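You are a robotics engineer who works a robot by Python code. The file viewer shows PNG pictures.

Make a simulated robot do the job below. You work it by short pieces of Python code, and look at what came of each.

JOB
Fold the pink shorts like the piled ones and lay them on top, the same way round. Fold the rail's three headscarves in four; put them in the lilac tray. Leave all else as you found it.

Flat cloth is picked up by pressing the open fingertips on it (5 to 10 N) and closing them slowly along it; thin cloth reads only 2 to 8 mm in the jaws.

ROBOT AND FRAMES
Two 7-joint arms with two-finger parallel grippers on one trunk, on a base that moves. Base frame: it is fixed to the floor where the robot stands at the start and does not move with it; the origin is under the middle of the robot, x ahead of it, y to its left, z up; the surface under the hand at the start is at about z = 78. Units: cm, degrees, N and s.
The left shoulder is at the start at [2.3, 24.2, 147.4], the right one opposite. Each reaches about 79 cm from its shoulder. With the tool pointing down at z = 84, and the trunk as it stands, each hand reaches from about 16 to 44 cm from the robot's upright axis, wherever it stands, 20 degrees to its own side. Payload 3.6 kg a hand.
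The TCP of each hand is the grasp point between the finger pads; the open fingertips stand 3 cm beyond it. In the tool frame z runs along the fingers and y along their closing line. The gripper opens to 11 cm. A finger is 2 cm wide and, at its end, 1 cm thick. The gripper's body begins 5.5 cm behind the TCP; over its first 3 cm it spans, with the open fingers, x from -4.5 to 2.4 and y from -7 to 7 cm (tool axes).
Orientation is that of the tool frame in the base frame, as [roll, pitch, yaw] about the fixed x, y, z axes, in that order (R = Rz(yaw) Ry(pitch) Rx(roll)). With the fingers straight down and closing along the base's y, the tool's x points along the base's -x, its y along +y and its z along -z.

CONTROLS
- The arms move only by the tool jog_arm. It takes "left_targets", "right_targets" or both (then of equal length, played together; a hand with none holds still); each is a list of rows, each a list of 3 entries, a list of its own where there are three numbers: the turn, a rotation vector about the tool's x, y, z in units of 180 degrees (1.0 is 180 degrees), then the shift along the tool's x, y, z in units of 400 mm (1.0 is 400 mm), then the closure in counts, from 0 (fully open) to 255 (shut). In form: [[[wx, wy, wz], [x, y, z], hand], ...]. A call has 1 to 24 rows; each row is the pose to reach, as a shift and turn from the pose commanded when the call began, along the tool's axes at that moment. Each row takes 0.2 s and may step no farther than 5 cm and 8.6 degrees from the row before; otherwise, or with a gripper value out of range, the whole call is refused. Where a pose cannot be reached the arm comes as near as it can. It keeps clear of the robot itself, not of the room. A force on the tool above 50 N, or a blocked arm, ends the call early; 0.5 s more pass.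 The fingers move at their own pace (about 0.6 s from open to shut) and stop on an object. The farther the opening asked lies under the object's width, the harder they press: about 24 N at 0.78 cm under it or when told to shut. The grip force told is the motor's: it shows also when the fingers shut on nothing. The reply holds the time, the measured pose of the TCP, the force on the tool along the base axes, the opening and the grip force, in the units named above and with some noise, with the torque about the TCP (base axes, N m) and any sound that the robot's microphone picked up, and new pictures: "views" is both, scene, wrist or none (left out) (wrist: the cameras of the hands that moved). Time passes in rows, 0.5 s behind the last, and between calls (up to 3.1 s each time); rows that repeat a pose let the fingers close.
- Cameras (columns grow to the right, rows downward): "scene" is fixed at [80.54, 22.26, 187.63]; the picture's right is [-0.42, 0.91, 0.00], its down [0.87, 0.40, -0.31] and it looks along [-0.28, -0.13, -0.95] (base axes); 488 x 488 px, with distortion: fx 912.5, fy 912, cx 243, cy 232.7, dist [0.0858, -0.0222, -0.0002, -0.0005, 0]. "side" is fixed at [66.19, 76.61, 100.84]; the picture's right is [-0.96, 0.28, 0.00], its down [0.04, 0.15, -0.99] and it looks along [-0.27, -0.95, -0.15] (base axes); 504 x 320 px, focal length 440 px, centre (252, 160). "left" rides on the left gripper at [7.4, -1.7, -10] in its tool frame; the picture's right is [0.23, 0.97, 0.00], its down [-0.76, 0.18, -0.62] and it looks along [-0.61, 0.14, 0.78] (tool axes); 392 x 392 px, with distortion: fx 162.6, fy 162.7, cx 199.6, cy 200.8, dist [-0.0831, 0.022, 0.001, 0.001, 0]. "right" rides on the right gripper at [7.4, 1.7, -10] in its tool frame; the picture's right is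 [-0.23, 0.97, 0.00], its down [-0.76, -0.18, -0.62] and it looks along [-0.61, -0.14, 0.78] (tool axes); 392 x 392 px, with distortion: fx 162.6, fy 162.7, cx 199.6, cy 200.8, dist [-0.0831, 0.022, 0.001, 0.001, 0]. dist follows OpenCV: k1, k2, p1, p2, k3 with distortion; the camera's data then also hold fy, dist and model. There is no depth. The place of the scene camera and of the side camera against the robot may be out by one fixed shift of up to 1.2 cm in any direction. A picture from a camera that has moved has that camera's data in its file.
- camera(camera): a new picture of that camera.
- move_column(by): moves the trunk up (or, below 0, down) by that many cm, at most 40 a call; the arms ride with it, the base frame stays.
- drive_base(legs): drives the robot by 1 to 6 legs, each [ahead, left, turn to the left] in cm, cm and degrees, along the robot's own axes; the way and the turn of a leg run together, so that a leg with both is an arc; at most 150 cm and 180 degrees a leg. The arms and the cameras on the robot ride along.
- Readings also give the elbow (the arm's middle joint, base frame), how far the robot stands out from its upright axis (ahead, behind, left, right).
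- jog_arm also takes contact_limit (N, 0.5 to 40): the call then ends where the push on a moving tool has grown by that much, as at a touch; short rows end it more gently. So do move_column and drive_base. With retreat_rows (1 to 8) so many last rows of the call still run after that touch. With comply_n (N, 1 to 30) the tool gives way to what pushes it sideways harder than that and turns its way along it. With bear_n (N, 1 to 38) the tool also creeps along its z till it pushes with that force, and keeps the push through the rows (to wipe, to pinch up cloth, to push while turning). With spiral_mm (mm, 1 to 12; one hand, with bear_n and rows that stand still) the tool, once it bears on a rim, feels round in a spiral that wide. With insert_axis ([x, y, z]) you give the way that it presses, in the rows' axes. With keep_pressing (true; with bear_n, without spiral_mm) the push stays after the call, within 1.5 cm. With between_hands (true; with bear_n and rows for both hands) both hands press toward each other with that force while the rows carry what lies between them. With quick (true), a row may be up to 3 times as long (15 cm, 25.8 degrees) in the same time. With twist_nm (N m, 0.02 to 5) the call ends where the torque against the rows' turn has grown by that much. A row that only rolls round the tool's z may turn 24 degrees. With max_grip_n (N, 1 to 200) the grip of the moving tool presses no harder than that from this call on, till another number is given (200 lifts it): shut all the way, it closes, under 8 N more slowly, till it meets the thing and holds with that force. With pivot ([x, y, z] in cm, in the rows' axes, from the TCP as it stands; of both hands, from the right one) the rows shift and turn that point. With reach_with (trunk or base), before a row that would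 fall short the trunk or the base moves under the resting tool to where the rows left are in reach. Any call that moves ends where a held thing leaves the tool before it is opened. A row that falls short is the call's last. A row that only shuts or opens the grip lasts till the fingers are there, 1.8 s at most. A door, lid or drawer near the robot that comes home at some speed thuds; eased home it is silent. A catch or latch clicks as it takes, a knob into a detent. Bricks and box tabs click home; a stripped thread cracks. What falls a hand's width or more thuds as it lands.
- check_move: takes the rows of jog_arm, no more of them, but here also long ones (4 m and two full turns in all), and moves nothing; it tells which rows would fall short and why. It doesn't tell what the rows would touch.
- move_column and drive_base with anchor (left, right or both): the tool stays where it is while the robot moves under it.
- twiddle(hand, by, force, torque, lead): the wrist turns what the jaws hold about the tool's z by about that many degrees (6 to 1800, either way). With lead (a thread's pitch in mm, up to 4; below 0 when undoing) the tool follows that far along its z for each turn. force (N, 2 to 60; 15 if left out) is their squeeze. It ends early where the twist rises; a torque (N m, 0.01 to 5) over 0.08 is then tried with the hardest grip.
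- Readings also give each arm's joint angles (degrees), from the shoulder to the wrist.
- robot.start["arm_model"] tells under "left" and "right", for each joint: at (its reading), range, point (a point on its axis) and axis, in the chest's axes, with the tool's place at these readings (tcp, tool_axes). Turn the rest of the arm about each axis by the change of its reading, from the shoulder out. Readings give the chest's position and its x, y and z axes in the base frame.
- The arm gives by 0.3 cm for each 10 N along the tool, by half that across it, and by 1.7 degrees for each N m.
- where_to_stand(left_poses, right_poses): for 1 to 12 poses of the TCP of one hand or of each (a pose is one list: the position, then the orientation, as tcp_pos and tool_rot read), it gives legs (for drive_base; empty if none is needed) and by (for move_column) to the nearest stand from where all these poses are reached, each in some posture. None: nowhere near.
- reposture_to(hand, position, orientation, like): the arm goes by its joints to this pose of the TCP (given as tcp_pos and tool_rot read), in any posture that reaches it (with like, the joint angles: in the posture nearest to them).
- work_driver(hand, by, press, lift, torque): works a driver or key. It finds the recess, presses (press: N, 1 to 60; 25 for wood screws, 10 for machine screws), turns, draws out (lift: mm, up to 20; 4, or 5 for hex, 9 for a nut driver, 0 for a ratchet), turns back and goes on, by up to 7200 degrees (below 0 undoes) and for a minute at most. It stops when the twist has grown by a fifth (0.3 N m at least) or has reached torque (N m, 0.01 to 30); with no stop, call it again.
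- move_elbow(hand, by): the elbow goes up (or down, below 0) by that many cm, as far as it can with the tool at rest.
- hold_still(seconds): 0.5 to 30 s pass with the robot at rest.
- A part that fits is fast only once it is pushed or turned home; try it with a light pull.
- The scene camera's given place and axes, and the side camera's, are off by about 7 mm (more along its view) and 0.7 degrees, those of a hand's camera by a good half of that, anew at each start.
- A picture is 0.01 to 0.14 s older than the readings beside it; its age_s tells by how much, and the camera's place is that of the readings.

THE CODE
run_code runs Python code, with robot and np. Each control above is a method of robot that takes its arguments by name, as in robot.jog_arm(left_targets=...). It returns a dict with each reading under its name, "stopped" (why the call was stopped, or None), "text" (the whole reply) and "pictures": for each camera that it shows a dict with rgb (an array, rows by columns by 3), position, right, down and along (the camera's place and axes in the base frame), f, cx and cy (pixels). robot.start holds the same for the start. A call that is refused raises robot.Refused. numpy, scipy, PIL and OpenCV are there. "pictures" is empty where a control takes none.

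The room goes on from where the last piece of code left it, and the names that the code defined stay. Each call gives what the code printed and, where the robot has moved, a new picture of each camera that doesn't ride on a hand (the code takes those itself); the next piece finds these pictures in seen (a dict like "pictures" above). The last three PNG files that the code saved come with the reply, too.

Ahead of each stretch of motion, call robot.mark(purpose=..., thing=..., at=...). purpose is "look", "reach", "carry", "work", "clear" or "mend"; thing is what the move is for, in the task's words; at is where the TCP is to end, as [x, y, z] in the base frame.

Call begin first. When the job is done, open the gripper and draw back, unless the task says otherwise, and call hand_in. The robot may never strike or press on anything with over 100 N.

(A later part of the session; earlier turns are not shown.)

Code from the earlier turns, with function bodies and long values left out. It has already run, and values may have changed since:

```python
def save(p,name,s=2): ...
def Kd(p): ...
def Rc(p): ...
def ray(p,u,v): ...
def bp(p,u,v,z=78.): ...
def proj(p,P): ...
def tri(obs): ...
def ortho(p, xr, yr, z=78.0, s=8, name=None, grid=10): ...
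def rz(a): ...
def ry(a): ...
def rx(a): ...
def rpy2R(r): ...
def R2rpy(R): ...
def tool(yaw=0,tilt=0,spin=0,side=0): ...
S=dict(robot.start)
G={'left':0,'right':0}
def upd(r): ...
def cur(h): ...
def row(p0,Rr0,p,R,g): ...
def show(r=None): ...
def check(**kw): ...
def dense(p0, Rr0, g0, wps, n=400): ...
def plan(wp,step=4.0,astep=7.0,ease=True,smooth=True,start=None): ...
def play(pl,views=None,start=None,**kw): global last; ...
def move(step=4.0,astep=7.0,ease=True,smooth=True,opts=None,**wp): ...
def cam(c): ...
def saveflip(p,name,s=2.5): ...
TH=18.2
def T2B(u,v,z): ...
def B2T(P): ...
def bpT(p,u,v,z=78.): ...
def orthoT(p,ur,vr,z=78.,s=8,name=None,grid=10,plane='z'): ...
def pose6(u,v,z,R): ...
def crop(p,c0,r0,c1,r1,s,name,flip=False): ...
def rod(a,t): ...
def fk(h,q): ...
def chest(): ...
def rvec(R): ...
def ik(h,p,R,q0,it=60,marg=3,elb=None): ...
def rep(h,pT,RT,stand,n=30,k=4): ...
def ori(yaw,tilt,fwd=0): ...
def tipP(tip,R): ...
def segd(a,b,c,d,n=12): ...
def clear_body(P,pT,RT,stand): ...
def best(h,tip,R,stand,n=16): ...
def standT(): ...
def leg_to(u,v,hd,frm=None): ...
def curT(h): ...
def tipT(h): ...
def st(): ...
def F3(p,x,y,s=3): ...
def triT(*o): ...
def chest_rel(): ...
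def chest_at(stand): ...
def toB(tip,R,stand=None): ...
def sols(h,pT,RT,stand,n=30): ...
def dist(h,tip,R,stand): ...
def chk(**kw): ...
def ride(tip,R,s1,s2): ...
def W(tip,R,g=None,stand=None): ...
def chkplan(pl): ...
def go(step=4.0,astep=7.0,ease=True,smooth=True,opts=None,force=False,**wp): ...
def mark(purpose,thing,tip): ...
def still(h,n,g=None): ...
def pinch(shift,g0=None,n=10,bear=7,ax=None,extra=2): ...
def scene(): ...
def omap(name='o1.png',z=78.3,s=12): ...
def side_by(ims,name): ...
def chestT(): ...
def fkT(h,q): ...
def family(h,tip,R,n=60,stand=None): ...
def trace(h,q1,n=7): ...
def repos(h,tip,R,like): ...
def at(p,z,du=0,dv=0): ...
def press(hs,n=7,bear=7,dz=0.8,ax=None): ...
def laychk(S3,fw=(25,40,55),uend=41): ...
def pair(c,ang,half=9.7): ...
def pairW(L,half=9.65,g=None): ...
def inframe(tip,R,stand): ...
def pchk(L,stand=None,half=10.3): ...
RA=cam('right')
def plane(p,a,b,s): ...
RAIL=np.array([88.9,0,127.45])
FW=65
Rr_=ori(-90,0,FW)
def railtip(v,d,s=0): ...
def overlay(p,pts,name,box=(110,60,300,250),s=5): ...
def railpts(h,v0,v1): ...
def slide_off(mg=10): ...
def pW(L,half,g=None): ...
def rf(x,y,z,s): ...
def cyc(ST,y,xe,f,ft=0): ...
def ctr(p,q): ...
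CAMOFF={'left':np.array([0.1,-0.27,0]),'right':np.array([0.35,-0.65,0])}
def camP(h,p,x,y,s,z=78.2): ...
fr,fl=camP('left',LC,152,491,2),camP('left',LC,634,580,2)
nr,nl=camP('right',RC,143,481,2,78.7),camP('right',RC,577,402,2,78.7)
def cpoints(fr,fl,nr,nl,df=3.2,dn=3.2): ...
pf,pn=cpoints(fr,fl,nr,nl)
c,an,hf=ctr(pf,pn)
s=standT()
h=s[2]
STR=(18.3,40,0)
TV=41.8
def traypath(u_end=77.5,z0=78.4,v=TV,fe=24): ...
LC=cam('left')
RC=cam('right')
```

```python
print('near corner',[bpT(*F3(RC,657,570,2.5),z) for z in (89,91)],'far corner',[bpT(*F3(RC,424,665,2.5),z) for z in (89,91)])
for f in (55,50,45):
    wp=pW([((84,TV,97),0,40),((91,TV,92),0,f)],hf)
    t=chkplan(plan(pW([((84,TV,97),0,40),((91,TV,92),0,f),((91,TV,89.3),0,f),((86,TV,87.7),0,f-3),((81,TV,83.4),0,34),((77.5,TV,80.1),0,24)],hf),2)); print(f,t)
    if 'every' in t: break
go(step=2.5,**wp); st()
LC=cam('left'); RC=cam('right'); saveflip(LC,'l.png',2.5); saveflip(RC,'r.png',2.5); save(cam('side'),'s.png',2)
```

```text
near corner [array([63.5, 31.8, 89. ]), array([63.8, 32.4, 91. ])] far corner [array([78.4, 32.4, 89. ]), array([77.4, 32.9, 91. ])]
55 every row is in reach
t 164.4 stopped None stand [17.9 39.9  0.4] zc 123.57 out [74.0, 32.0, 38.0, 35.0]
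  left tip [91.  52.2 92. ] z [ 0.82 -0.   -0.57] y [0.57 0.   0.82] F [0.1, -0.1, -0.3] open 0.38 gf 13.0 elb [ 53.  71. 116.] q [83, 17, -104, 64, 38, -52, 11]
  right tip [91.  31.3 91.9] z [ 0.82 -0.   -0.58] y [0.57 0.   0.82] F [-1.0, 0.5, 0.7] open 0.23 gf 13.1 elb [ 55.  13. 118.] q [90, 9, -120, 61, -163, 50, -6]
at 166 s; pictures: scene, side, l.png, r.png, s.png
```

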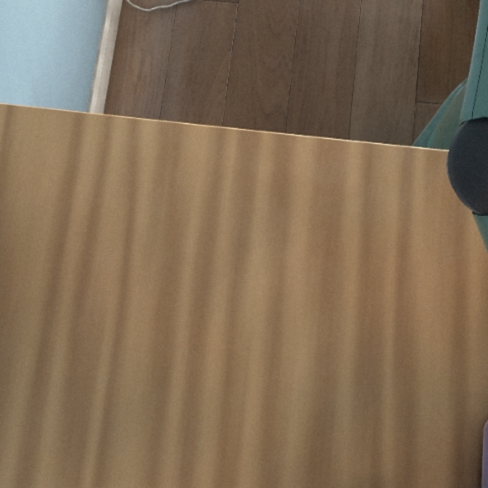

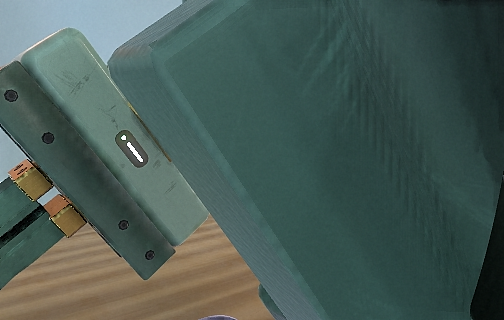

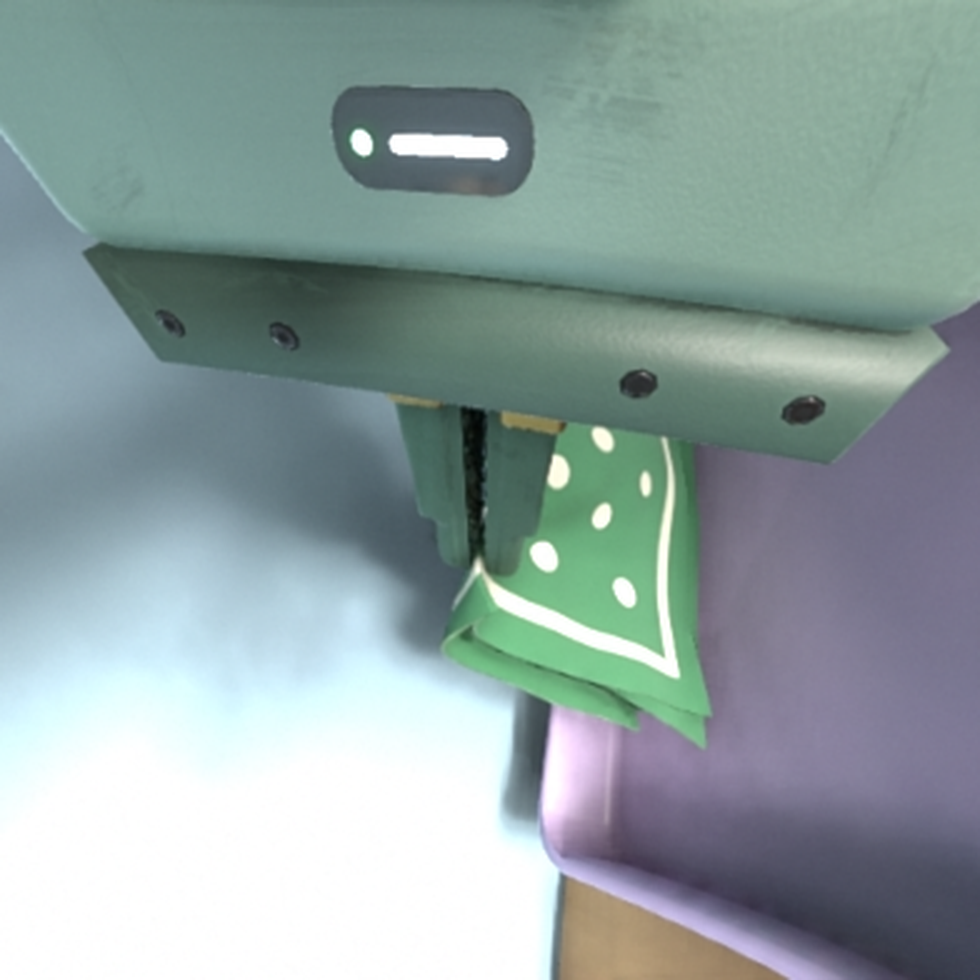

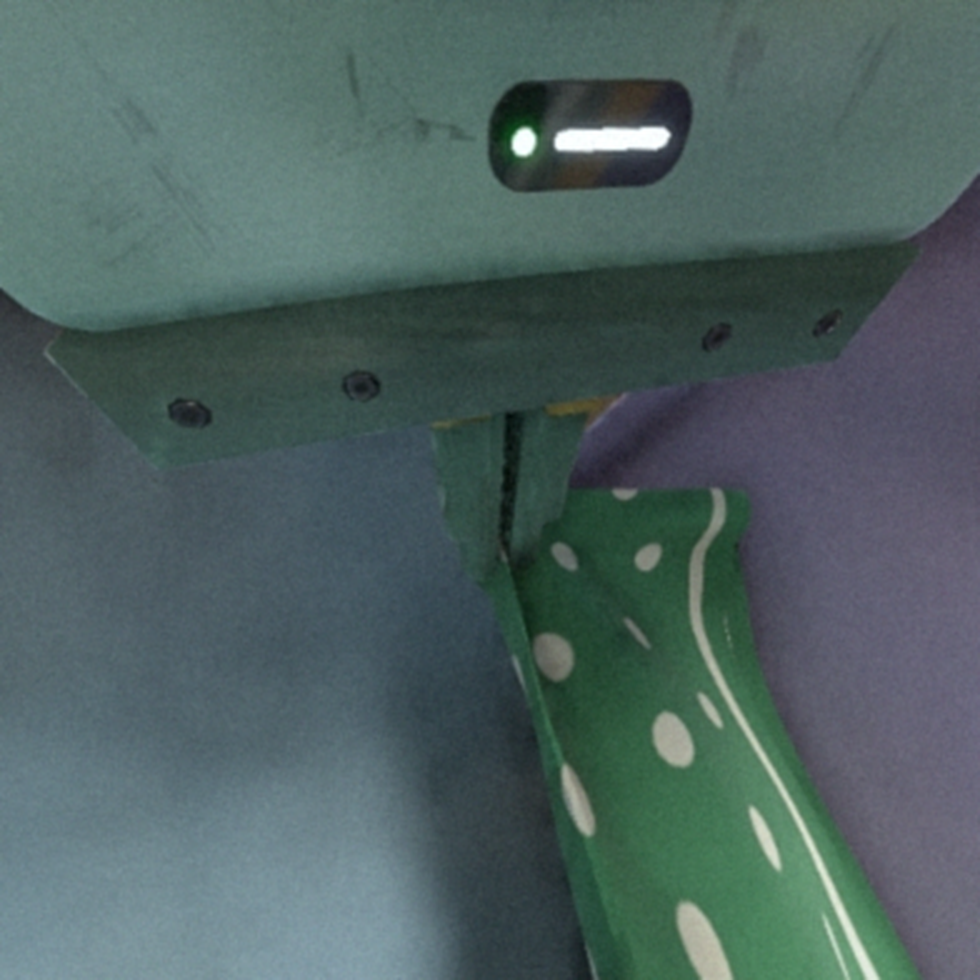

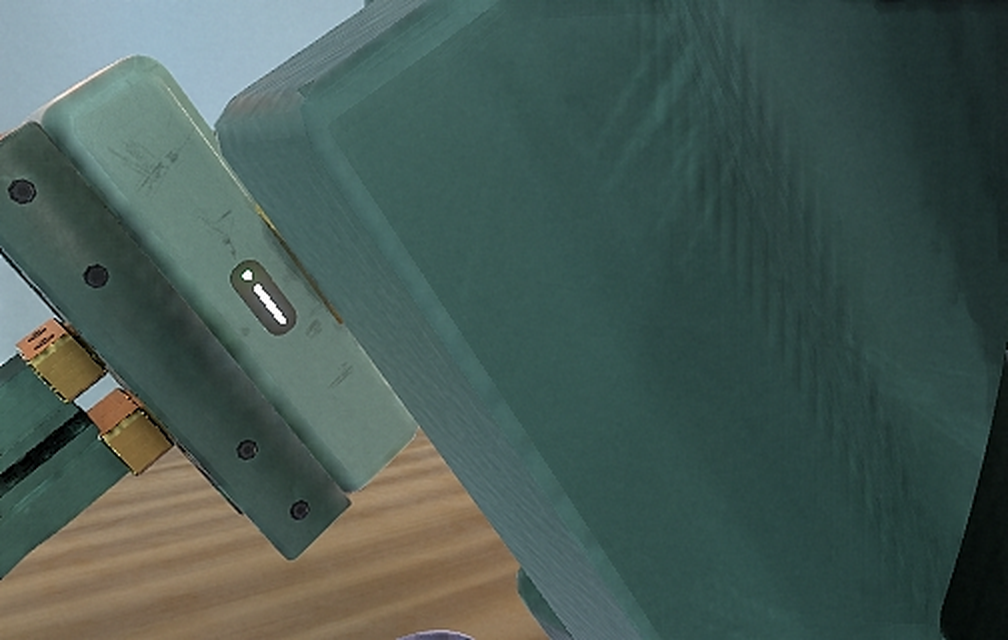

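```python
for z in (80,81.5,83): print(z,'R corner',bpT(*F3(RC,748,515,2.5),z),'R edge',bpT(*F3(RC,760,680,2.5),z),bpT(*F3(RC,900,940,2.5),z),'L',bpT(*F3(LC,705,747,2.5),z),bpT(*F3(LC,638,728,2.5),z),bpT(*F3(LC,697,450,2.5),z))
print('tray far-left floor corner',bpT(*F3(LC,615,845,2.5),78.3),'rim',bpT(*F3(LC,548,850,2.5),83))
```

```text
80 R corner [85.6 31.7 80. ] R edge [89.1 38.  80. ] [89.6 45.6 80. ] L [89.9 56.4 80. ] [93.3 55.8 80. ] [88.8 40.4 80. ]
81.5 R corner [85.3 32.2 81.5] R edge [88.6 38.1 81.5] [89.  45.1 81.5] L [89.1 56.7 81.5] [92.1 56.1 81.5] [88.  42.  81.5]
83 R corner [85.  32.7 83. ] R edge [88.  38.1 83. ] [88.4 44.6 83. ] L [88.2 57.  83. ] [90.9 56.4 83. ] [87.3 43.6 83. ]
tray far-left floor corner [95.7 60.5 78.3] rim [95.2 61.2 83. ]
at 166 s; pictures: none, as the robot has not moved
```

```python
go(step=1.6,**pW([((91,TV,89.8),0,55),((88,TV,88.9),0,55),((84,TV,87),0,52)],hf)); st()
LC=cam('left'); RC=cam('right'); saveflip(LC,'l.png',2.5); saveflip(RC,'r.png',2.5)
```

```text
t 167.7 stopped None stand [17.9 39.9  0.4] zc 123.49 out [67.0, 32.0, 41.0, 31.0]
  left tip [84.  52.4 87. ] z [ 0.79 -0.   -0.62] y [0.62 0.   0.79] F [0.3, -0.4, -0.1] open 0.38 gf 13.6 elb [ 52.  74. 113.] q [77, 23, -104, 79, 33, -62, 20]
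  right tip [83.9 31.3 87.1] z [ 0.79  0.   -0.62] y [ 0.62 -0.    0.79] F [0.0, 0.7, 1.0] open 0.23 gf 13.8 elb [ 55.  16. 123.] q [99, 2, -146, 77, -164, 52, 26]
at 168 s; pictures: scene, side, l.png, r.png
```

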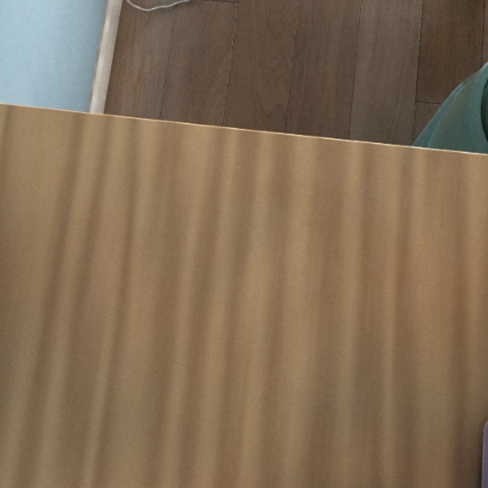

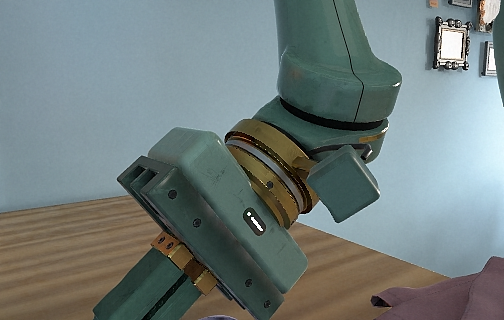

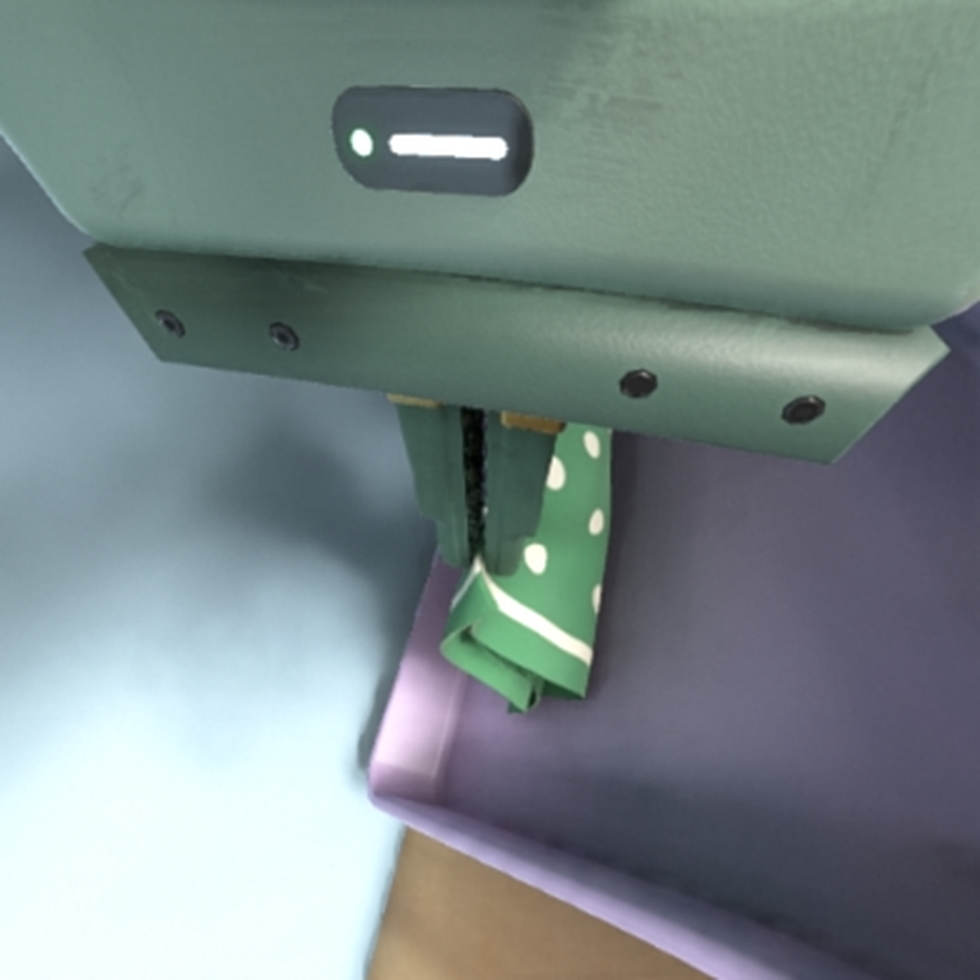

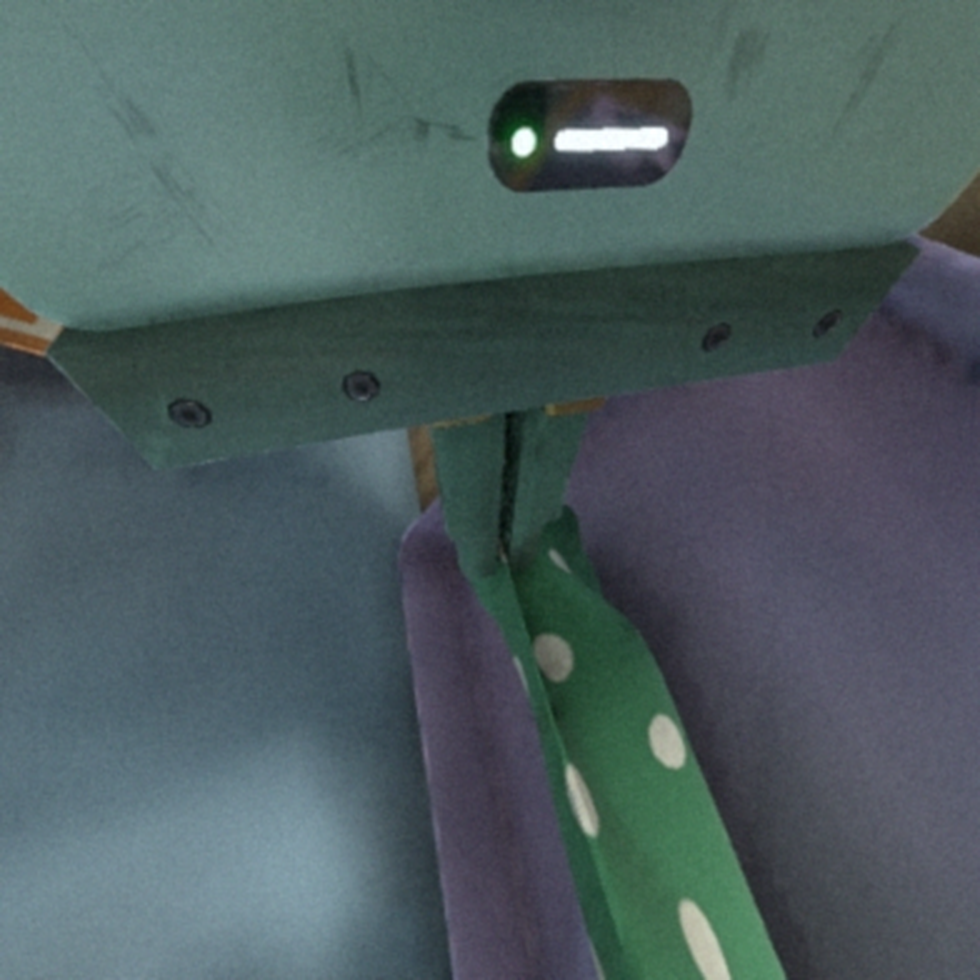

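```python
go(step=1.6,astep=6,**pW([((80.3,TV,83.3),0,36),((77.5,TV,80.1),0,24)],hf),opts=dict(contact_limit=8)); st()
mark('clear','green headscarf',(72,31.3,97))
go(step=1,**pW([((77.4,TV,80.2),0,24)],hf,g=190))
go(step=2.5,**pW([((75.5,TV,81.8),0,22),((74,TV,86),0,22),((74,TV,96),0,25)],hf)); st()
LC=cam('left'); RC=cam('right'); saveflip(LC,'l.png',2.5); saveflip(RC,'r.png',2.5)
side_by([orthoT(p,(62,102),(18,66),z=79.3,s=12,grid=5) for p in (LC,RC)],'o1.png')
```

```text
t 171.5 stopped None stand [17.9 39.9  0.4] zc 123.59 out [61.0, 32.0, 40.0, 35.0]
  left tip [77.5 52.2 80.1] z [ 0.41 -0.   -0.91] y [0.91 0.   0.41] F [0.1, 0.0, 0.2] open 0.38 gf 13.3 elb [ 52.  72. 113.] q [78, 20, -106, 73, 70, -62, -2]
  right tip [77.6 31.4 80. ] z [ 0.41  0.   -0.91] y [ 0.91 -0.01  0.41] F [0.0, 0.2, 0.4] open 0.23 gf 14.4 elb [ 55.  13. 118.] q [89, 10, -128, 70, -127, 50, -21]
t 174.8 stopped None stand [17.9 39.9  0.4] zc 123.47 out [58.0, 32.0, 44.0, 39.0]
  left tip [74.  52.4 96. ] z [ 0.42  0.   -0.91] y [ 0.91 -0.    0.42] F [0.3, -0.1, 0.0] open 2.77 gf 0.1 elb [ 52.  77. 123.] q [96, 30, -103, 100, 87, -82, 10]
  right tip [74.  31.4 96. ] z [ 0.42  0.   -0.91] y [ 0.91 -0.    0.42] F [-0.2, 0.0, 0.2] open 2.83 gf 0.0 elb [ 54.   8. 130.] q [112, 18, -124, 97, -124, 64, -20]
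at 175 s; pictures: scene, side, l.png, r.png, o1.png
```

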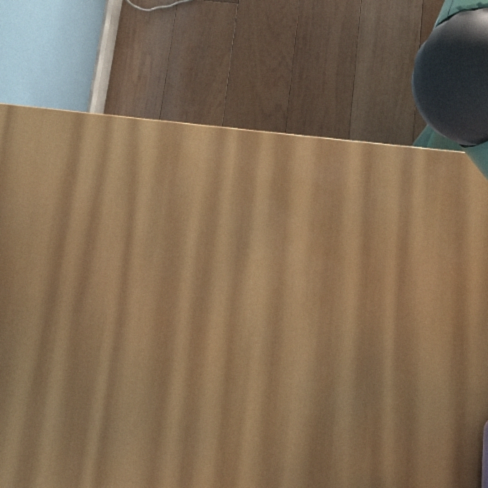

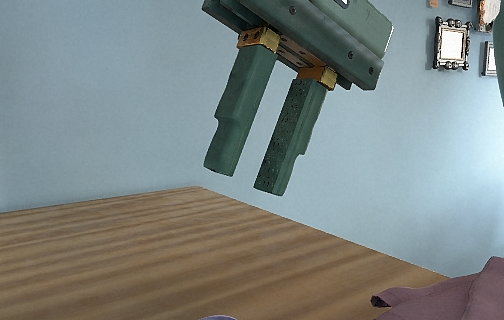

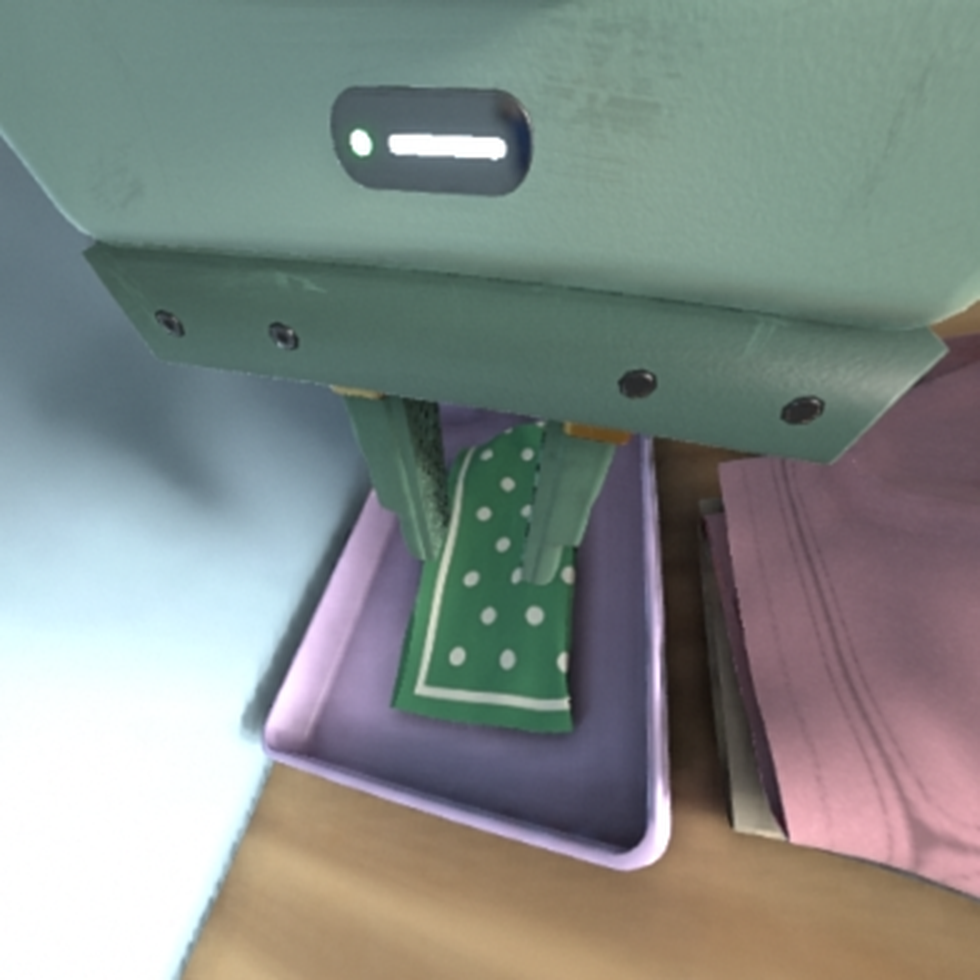

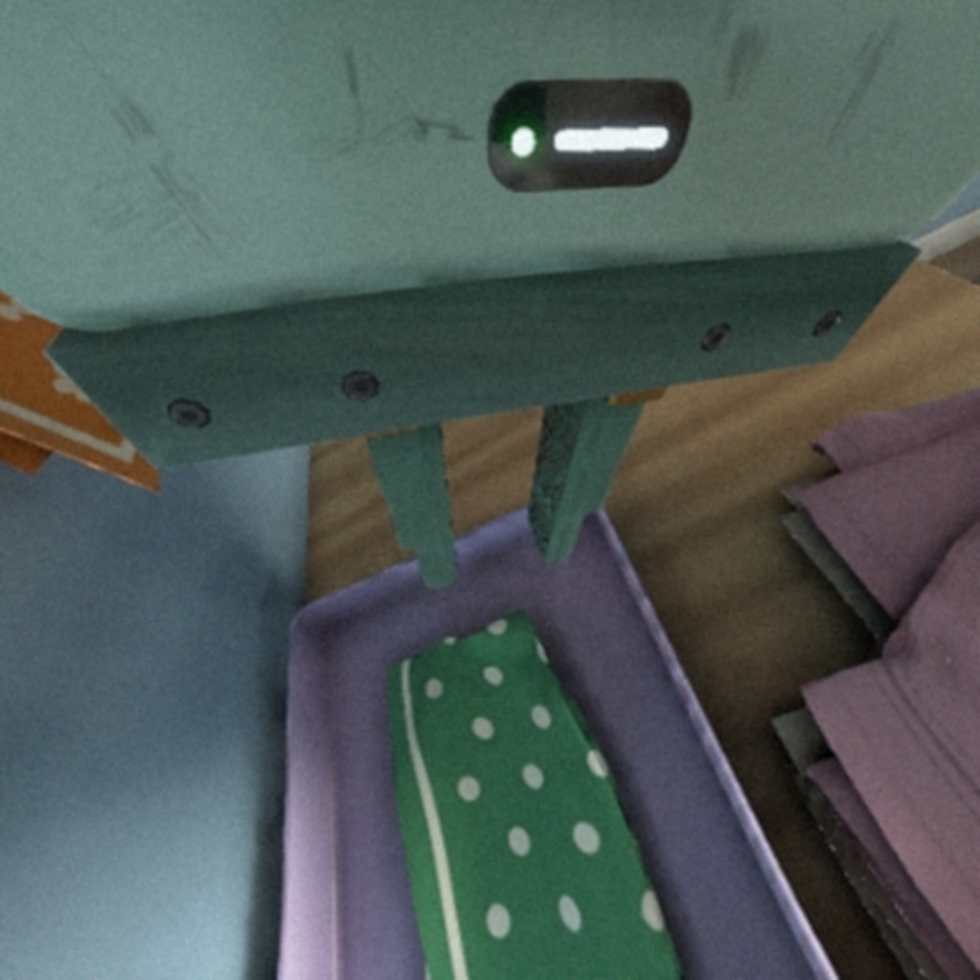

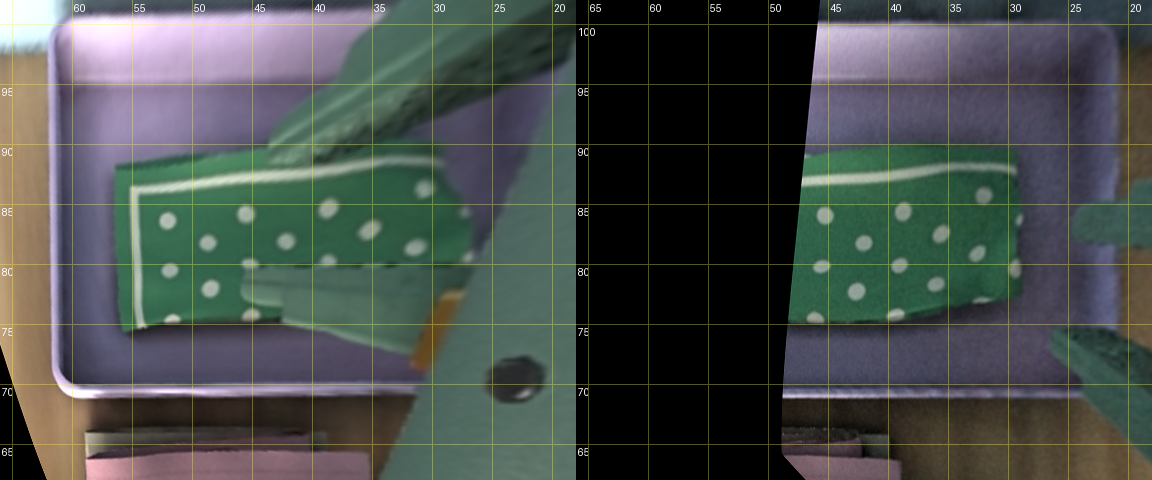

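```python
def onrail(p,x,y,s):
    r_=rz(-TH)@ray(*F3(p,x,y,s)); o=B2T(p['position']); t=((RAIL-o)[[0,2]]@r_[[0,2]])/(r_[[0,2]]@r_[[0,2]]); return (o+t*r_).round(1)
print('orange left',onrail(RA,290,629,2.5),'right',onrail(RA,306,446,2.5))
def railchk(SS,vc,hf=10.8):
    return pchk([((76,vc,133),0,50),(tuple(railtip(vc,-3,0.5)),0,FW),(tuple(railtip(vc,1,0.5)),0,FW),((82,vc,133),0,60),((71,vc,142),0,50),((66,vc,139),0,42)],SS,hf)
for SS in [(17.5,8,-12),(17.5,6,-8),(18,9,-14)]: print(SS,railchk(SS,11.3)[:300])
SO=(18,8,-12)
mark('reach','orange headscarf',(86,0.5,130))
l,r_=pair((76,11.3,133),0,10.8)
go(left=[W(l,ori(-90,0,52),150,SO)],right=[W(r_,ori(-90,0,52),150,SO)]); st()
r=upd(robot.drive_base(legs=[leg_to(*SO)])); st()
LB=cam('left'); RB=cam('right')
side_by([orthoT(p,(95,135),(-15,35),z=88.1,s=12,plane='u',grid=5) for p in (LB,RB)],'o1.png')
saveflip(LB,'l.png',2.5); saveflip(RB,'r.png',2.5)
```

```text
orange left [ 88.9  23.9 127.4] right [ 88.9  -1.1 127.6]
(17.5, 8, -12) every row is in reach
(17.5, 6, -8) every row is in reach
(18, 9, -14) every row is in reach
t 177.5 stopped None stand [17.9 39.9  0.4] zc 123.51 out [60.0, 32.0, 53.0, 31.0]
  left tip [ 71.3  66.2 132.9] z [ 0.77  0.17 -0.62] y [0.6  0.13 0.79] F [0.2, -0.1, 0.0] open 4.47 gf 0.1 elb [ 40.  86. 137.] q [136, 51, -93, 112, 109, -109, 16]
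  right tip [ 76.1  45.1 133. ] z [ 0.77  0.17 -0.61] y [0.6  0.13 0.79] F [-0.6, 0.7, 0.3] open 4.54 gf 0.0 elb [ 47.  15. 145.] q [142, 6, -107, 82, -112, 74, -42]
t 180.3 stopped None stand [ 18.    6.9 -12.3] zc 123.52 out [60.0, 33.0, 53.0, 31.0]
  left tip [ 75.8  21.6 132.9] z [ 0.79 -0.01 -0.61] y [ 0.61 -0.    0.79] F [-0.3, 0.2, -0.1] open 4.47 gf 0.1 elb [ 50.  48. 137.] q [136, 51, -93, 112, 109, -109, 16]
  right tip [ 7.59e+01 -1.00e-01  1.33e+02] z [ 0.79 -0.   -0.61] y [0.61 0.   0.79] F [-0.1, 0.7, 0.4] open 4.54 gf 0.1 elb [ 41. -23. 145.] q [142, 6, -107, 82, -112, 74, -42]
at 180 s; pictures: scene, side, o1.png, l.png, r.png
```

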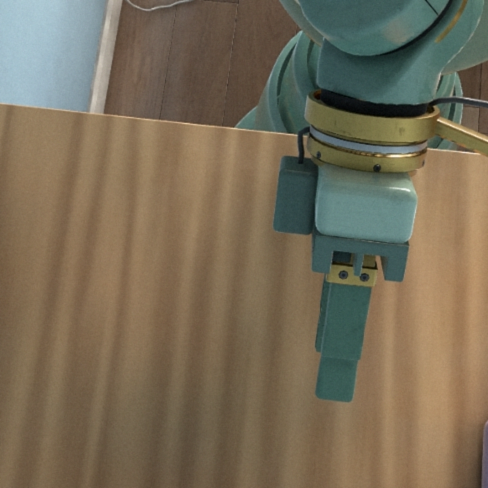

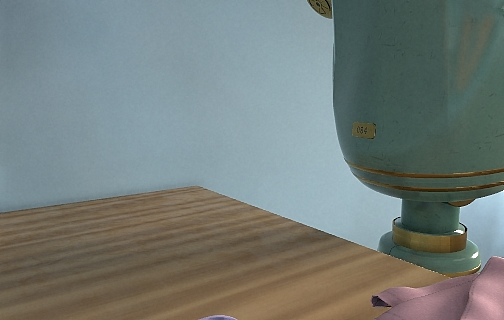

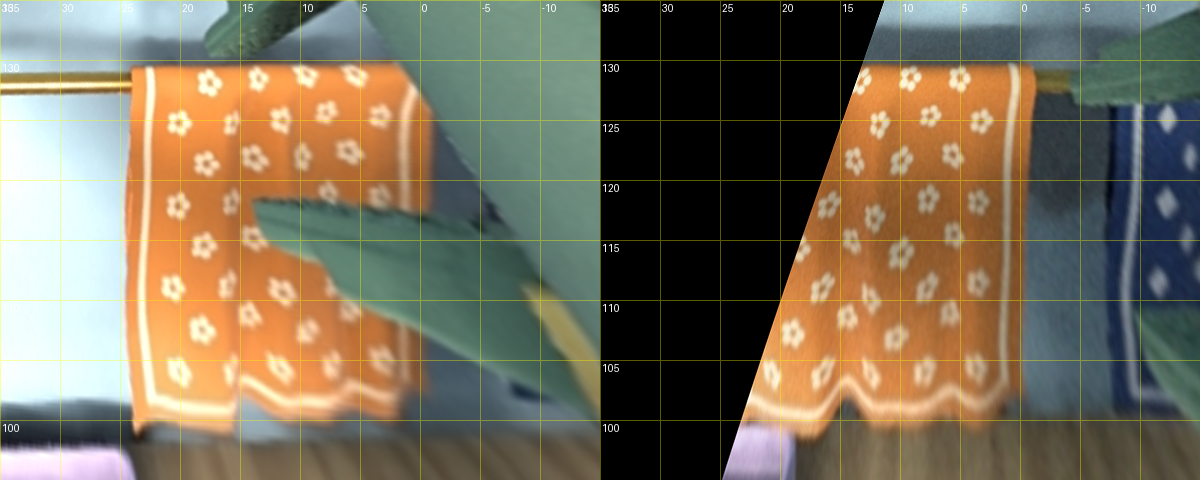

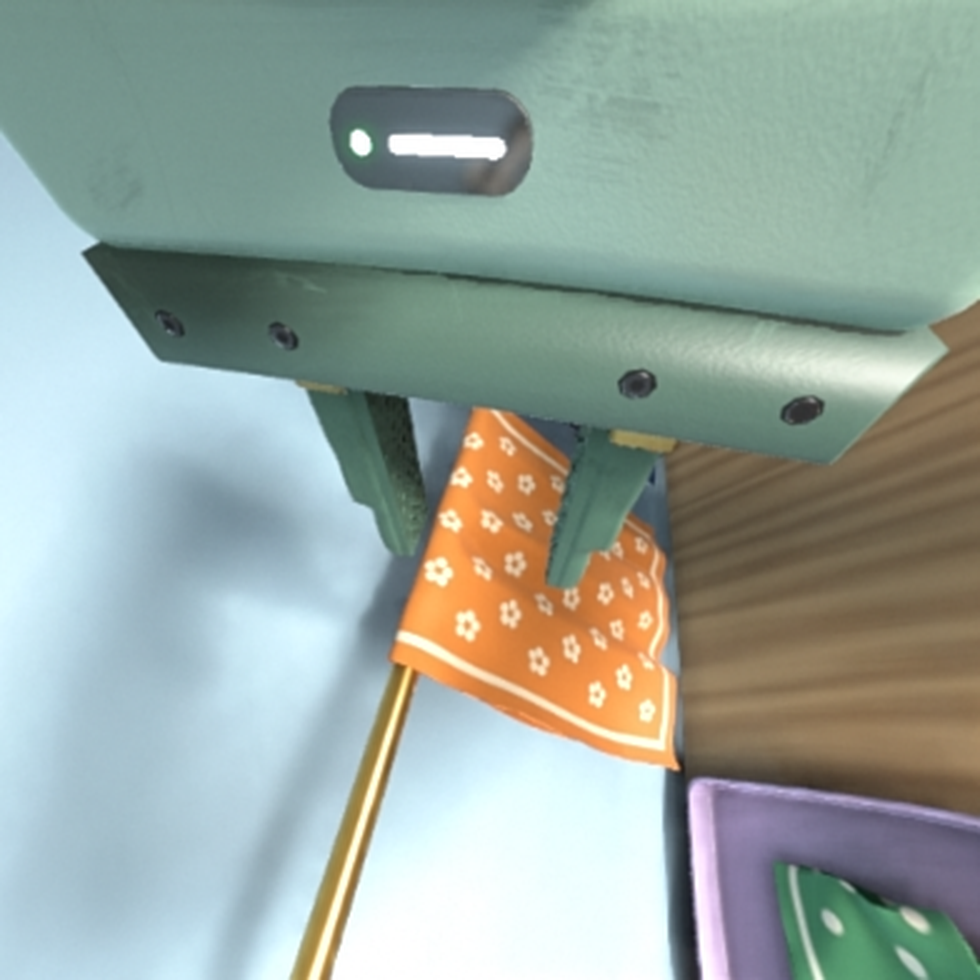

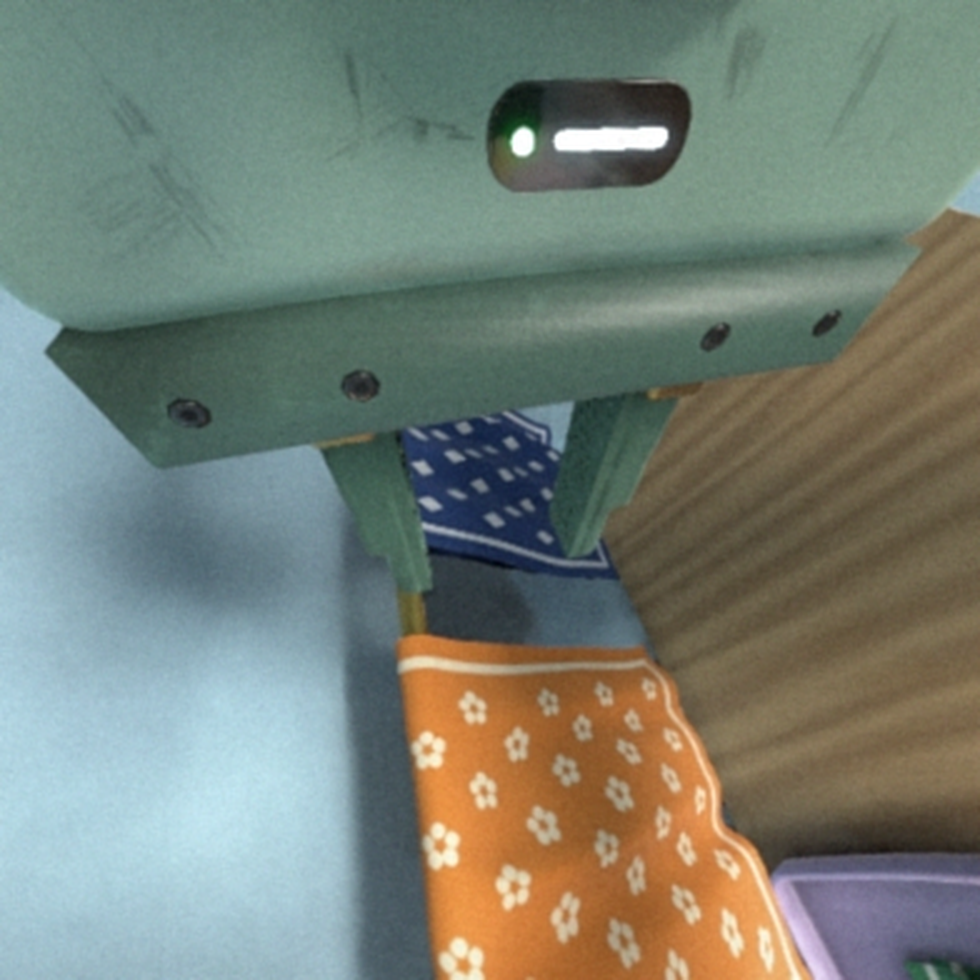

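```python
VL,VR=21.9,0.6
go(step=3,left=[W(railtip(VL,-7,0.3),Rr_),W(railtip(VL,-3,0.3),Rr_)],right=[W(railtip(VR,-7,0.7),Rr_),W(railtip(VR,-3,0.7),Rr_)]); st()
LC=cam('left'); RC=cam('right')
overlay(LC,railpts('left',17,34),'l.png',box=(110,20,300,250),s=4); overlay(RC,railpts('right',-11,9),'r.png',box=(110,20,300,250),s=4)
```

```text
t 181.8 stopped None stand [ 18.    6.9 -12.3] zc 123.54 out [70.0, 33.0, 53.0, 30.0]
  left tip [ 86.2  21.9 129. ] z [ 0.91 -0.   -0.42] y [ 0.42 -0.    0.91] F [0.0, 0.0, 0.2] open 4.47 gf 0.1 elb [ 53.  47. 132.] q [120, 50, -93, 106, 75, -90, 7]
  right tip [ 86.5   0.5 129.4] z [ 0.91  0.   -0.42] y [0.42 0.   0.91] F [-0.1, 0.7, 0.7] open 4.54 gf 0.2 elb [ 46. -20. 139.] q [129, -2, -112, 67, -128, 59, -31]
at 182 s; pictures: scene, side, l.png, r.png
```

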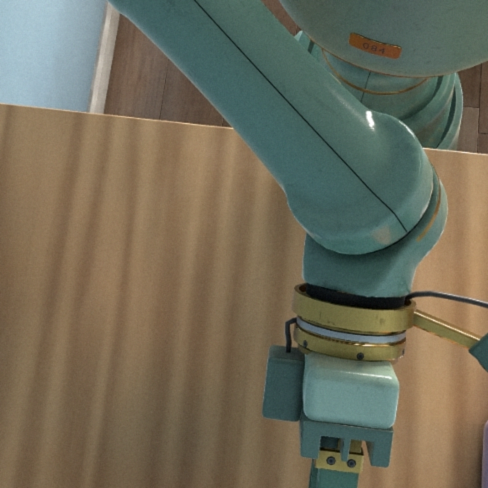

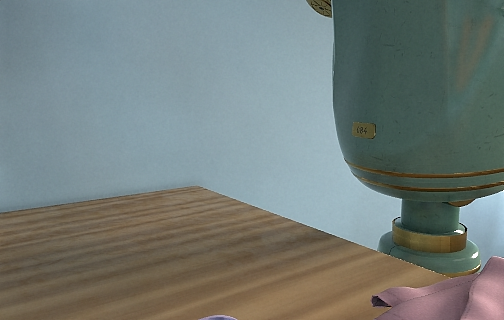

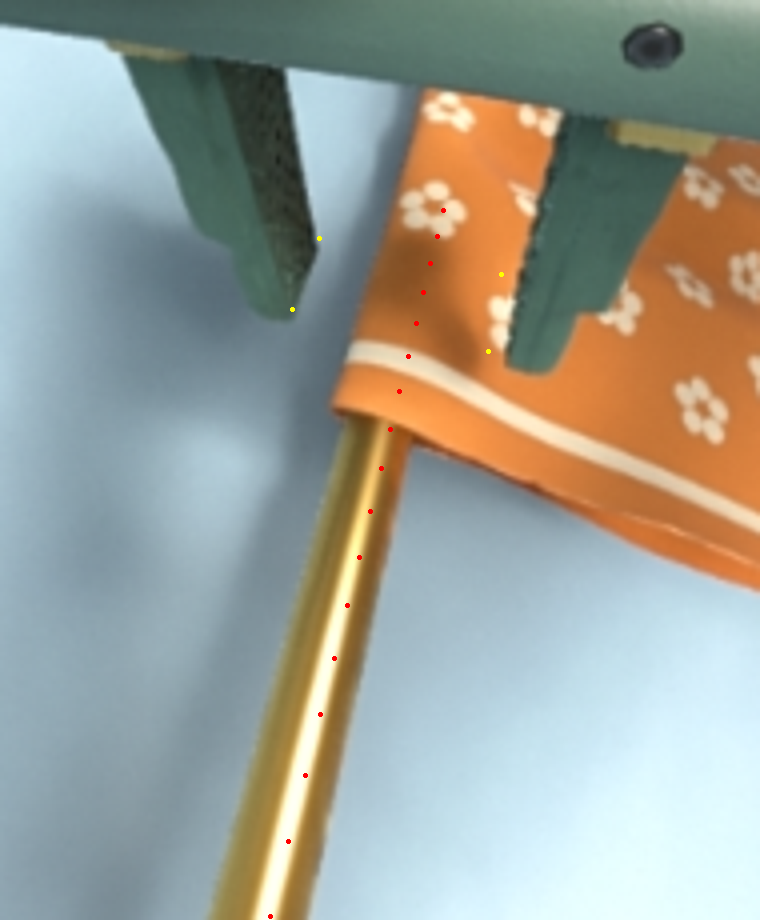

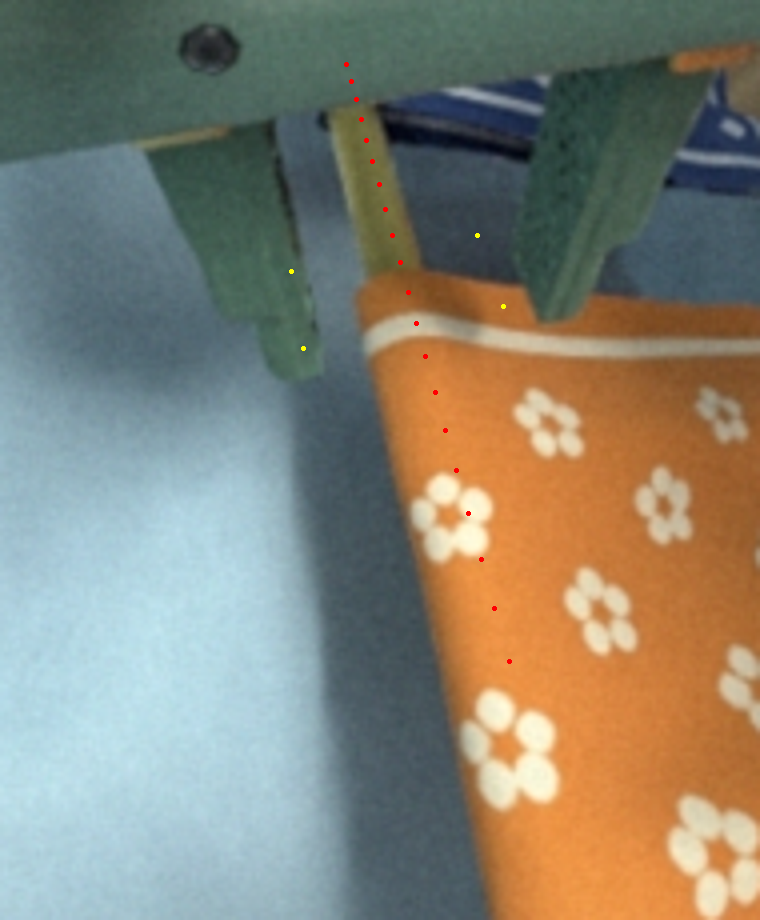

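```python
def railgrip(VL,VR,sl,sr,name):
    go(step=1.5,left=[W(railtip(VL,-1.5,sl),Rr_),W(railtip(VL,0.9,sl),Rr_)],right=[W(railtip(VR,-1.5,sr),Rr_),W(railtip(VR,0.9,sr),Rr_)],opts=dict(contact_limit=6))
    assert not S['stopped']
    mark('work',name,(87,VR,129))
    upd(robot.jog_arm(left_targets=still('left',2,255),right_targets=still('right',2,255),max_grip_n=8)); G['left']=G['right']=255; st()
    assert 1.7<S['left_opening']<2.6 and 1.7<S['right_opening']<2.6
    slide_off(); st()
railgrip(VL,VR,0.5,0.8,'orange headscarf')
LC=cam('left'); RC=cam('right')
overlay(LC,[],'l.png',box=(110,20,300,250),s=4); overlay(RC,[],'r.png',box=(110,20,300,250),s=4)
```

```text
t 186.1 stopped None stand [ 18.    6.9 -12.3] zc 123.63 out [73.0, 33.0, 52.0, 30.0]
  left tip [ 89.9  21.9 127.6] z [ 0.91 -0.   -0.42] y [0.42 0.   0.91] F [-0.6, 0.1, 1.6] open 2.12 gf 6.8 elb [ 55.  46. 131.] q [117, 48, -94, 98, 70, -83, 3]
  right tip [ 90.    0.6 127.6] z [ 0.91 -0.01 -0.42] y [ 0.42 -0.    0.91] F [-2.4, -0.4, 0.3] open 2.12 gf 6.7 elb [ 47. -17. 136.] q [123, -7, -112, 54, -126, 55, -36]
t 190.9 stopped None stand [ 18.    6.9 -12.3] zc 123.63 out [70.0, 33.0, 53.0, 30.0]
  left tip [ 87.3  21.9 128.8] z [ 0.91  0.   -0.42] y [ 0.42 -0.    0.91] F [0.1, 0.1, -0.1] open 0.29 gf 7.9 elb [ 54.  47. 132.] q [119, 50, -93, 103, 74, -88, 6]
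  right tip [ 87.3   0.6 129. ] z [ 0.91 -0.   -0.42] y [ 0.42 -0.    0.91] F [0.0, 0.8, -0.1] open 0.36 gf 8.6 elb [ 46. -19. 139.] q [128, -3, -112, 64, -128, 58, -31]
at 191 s; pictures: scene, side, l.png, r.png
```

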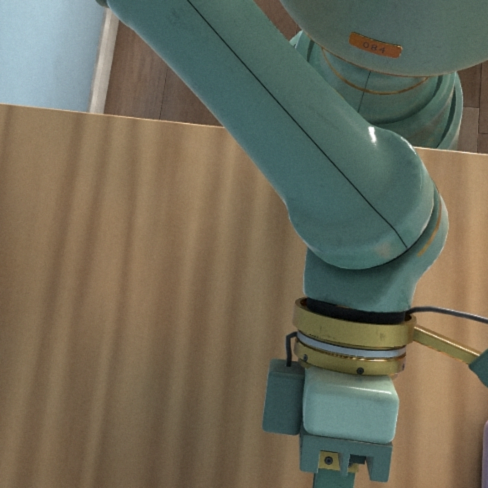

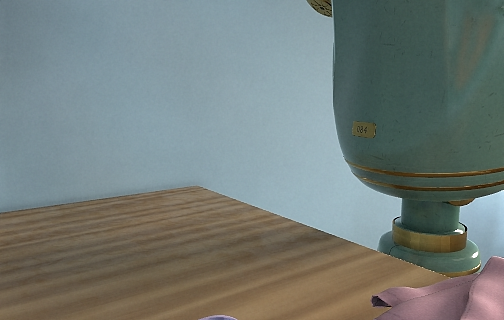

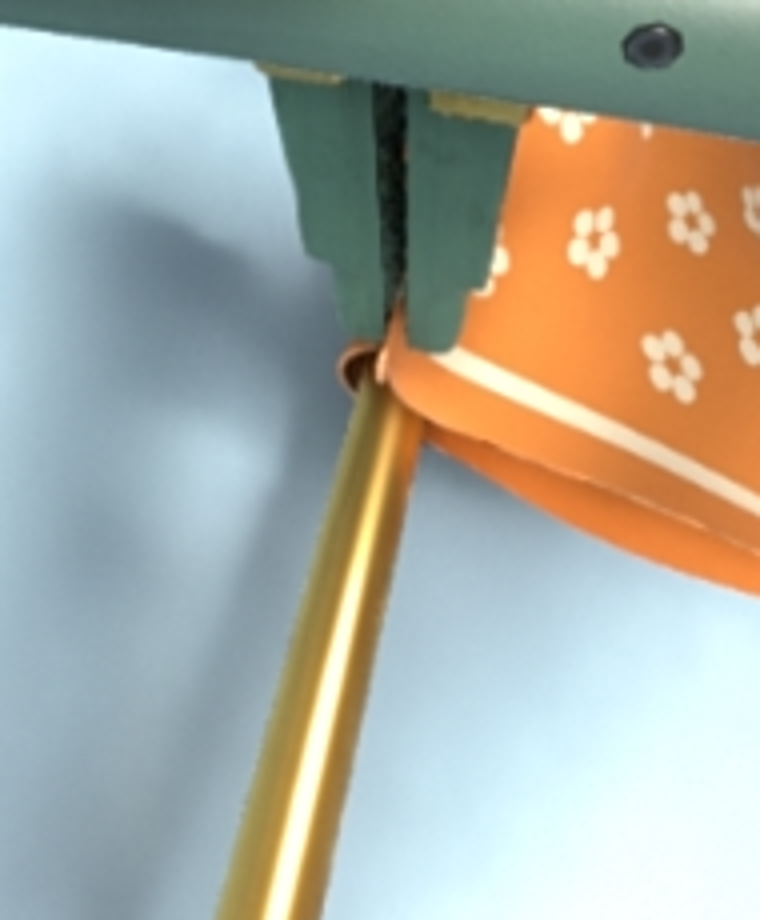

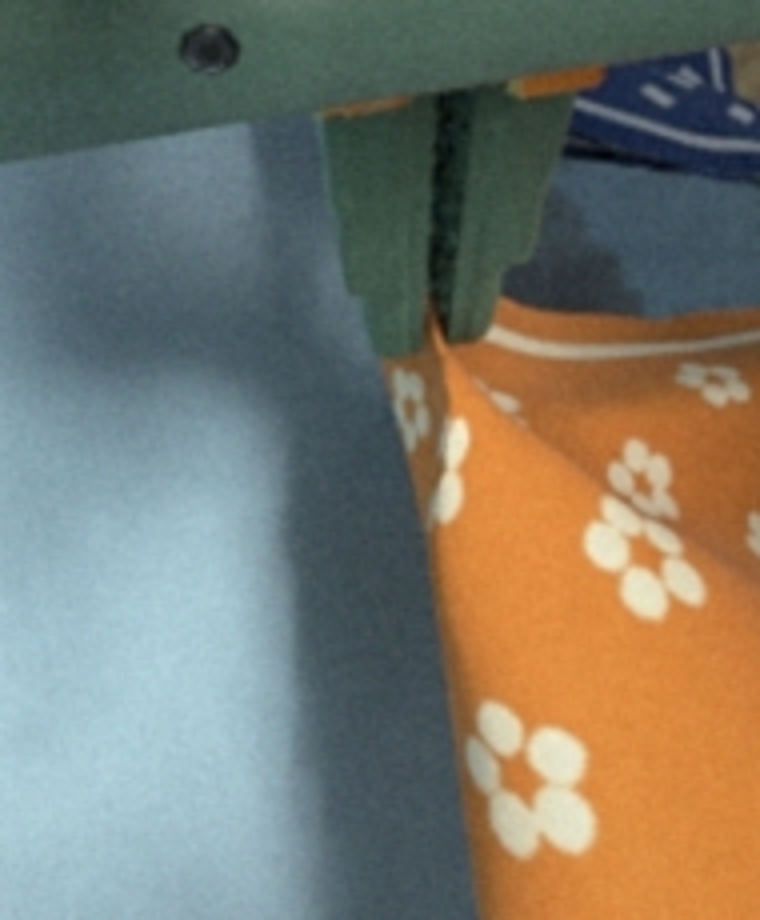

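```python
HALF=11.15; vc=(VL+VR)/2
s=standT(); h=s[2]
mark('carry','orange headscarf',rf(33,-3,82,s))
go(step=2.2,**pW([((82,vc,133),0,60),((71,vc,142),0,50),((66,vc-1,140),-2,43)],HALF)); st()
assert S['left_opening']>0.15 and S['right_opening']>0.15
LC=cam('left'); saveflip(LC,'l.png',2)
go(step=3,**pW([(rf(54,8,122,s),h,36),(rf(61,7.5,108,s),h,33)],HALF)); st()
save(cam('side'),'s.png',2)
```

```text
t 195.0 stopped None stand [ 18.    6.9 -12.3] zc 123.58 out [49.0, 33.0, 51.0, 33.0]
  left tip [ 66.4  21.3 140. ] z [ 0.68 -0.03 -0.73] y [ 0.73 -0.02  0.68] F [0.1, 0.0, -0.1] open 0.29 gf 8.1 elb [ 46.  47. 143.] q [154, 47, -95, 107, 141, -123, 20]
  right tip [ 65.7  -0.9 140.1] z [ 0.68 -0.02 -0.74] y [ 0.74 -0.02  0.68] F [-0.1, 0.5, 0.1] open 0.27 gf 7.9 elb [ 35. -24. 150.] q [154, 10, -101, 82, -99, 93, -56]
t 199.1 stopped None stand [ 18.    6.9 -12.3] zc 123.63 out [62.0, 33.0, 48.0, 35.0]
  left tip [ 81.6  12.3 108. ] z [ 0.54 -0.11 -0.84] y [ 0.82 -0.18  0.55] F [-0.1, -0.2, 0.1] open 0.29 gf 8.2 elb [ 58.  41. 127.] q [105, 39, -96, 98, 92, -86, -1]
  right tip [ 76.9  -9.7 108.1] z [ 0.54 -0.12 -0.84] y [ 0.82 -0.18  0.55] F [-0.3, 0.2, 0.5] open 0.27 gf 8.7 elb [ 46. -27. 135.] q [121, 11, -119, 87, -117, 70, -29]
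at 199 s; pictures: scene, side, l.png, s.png
```

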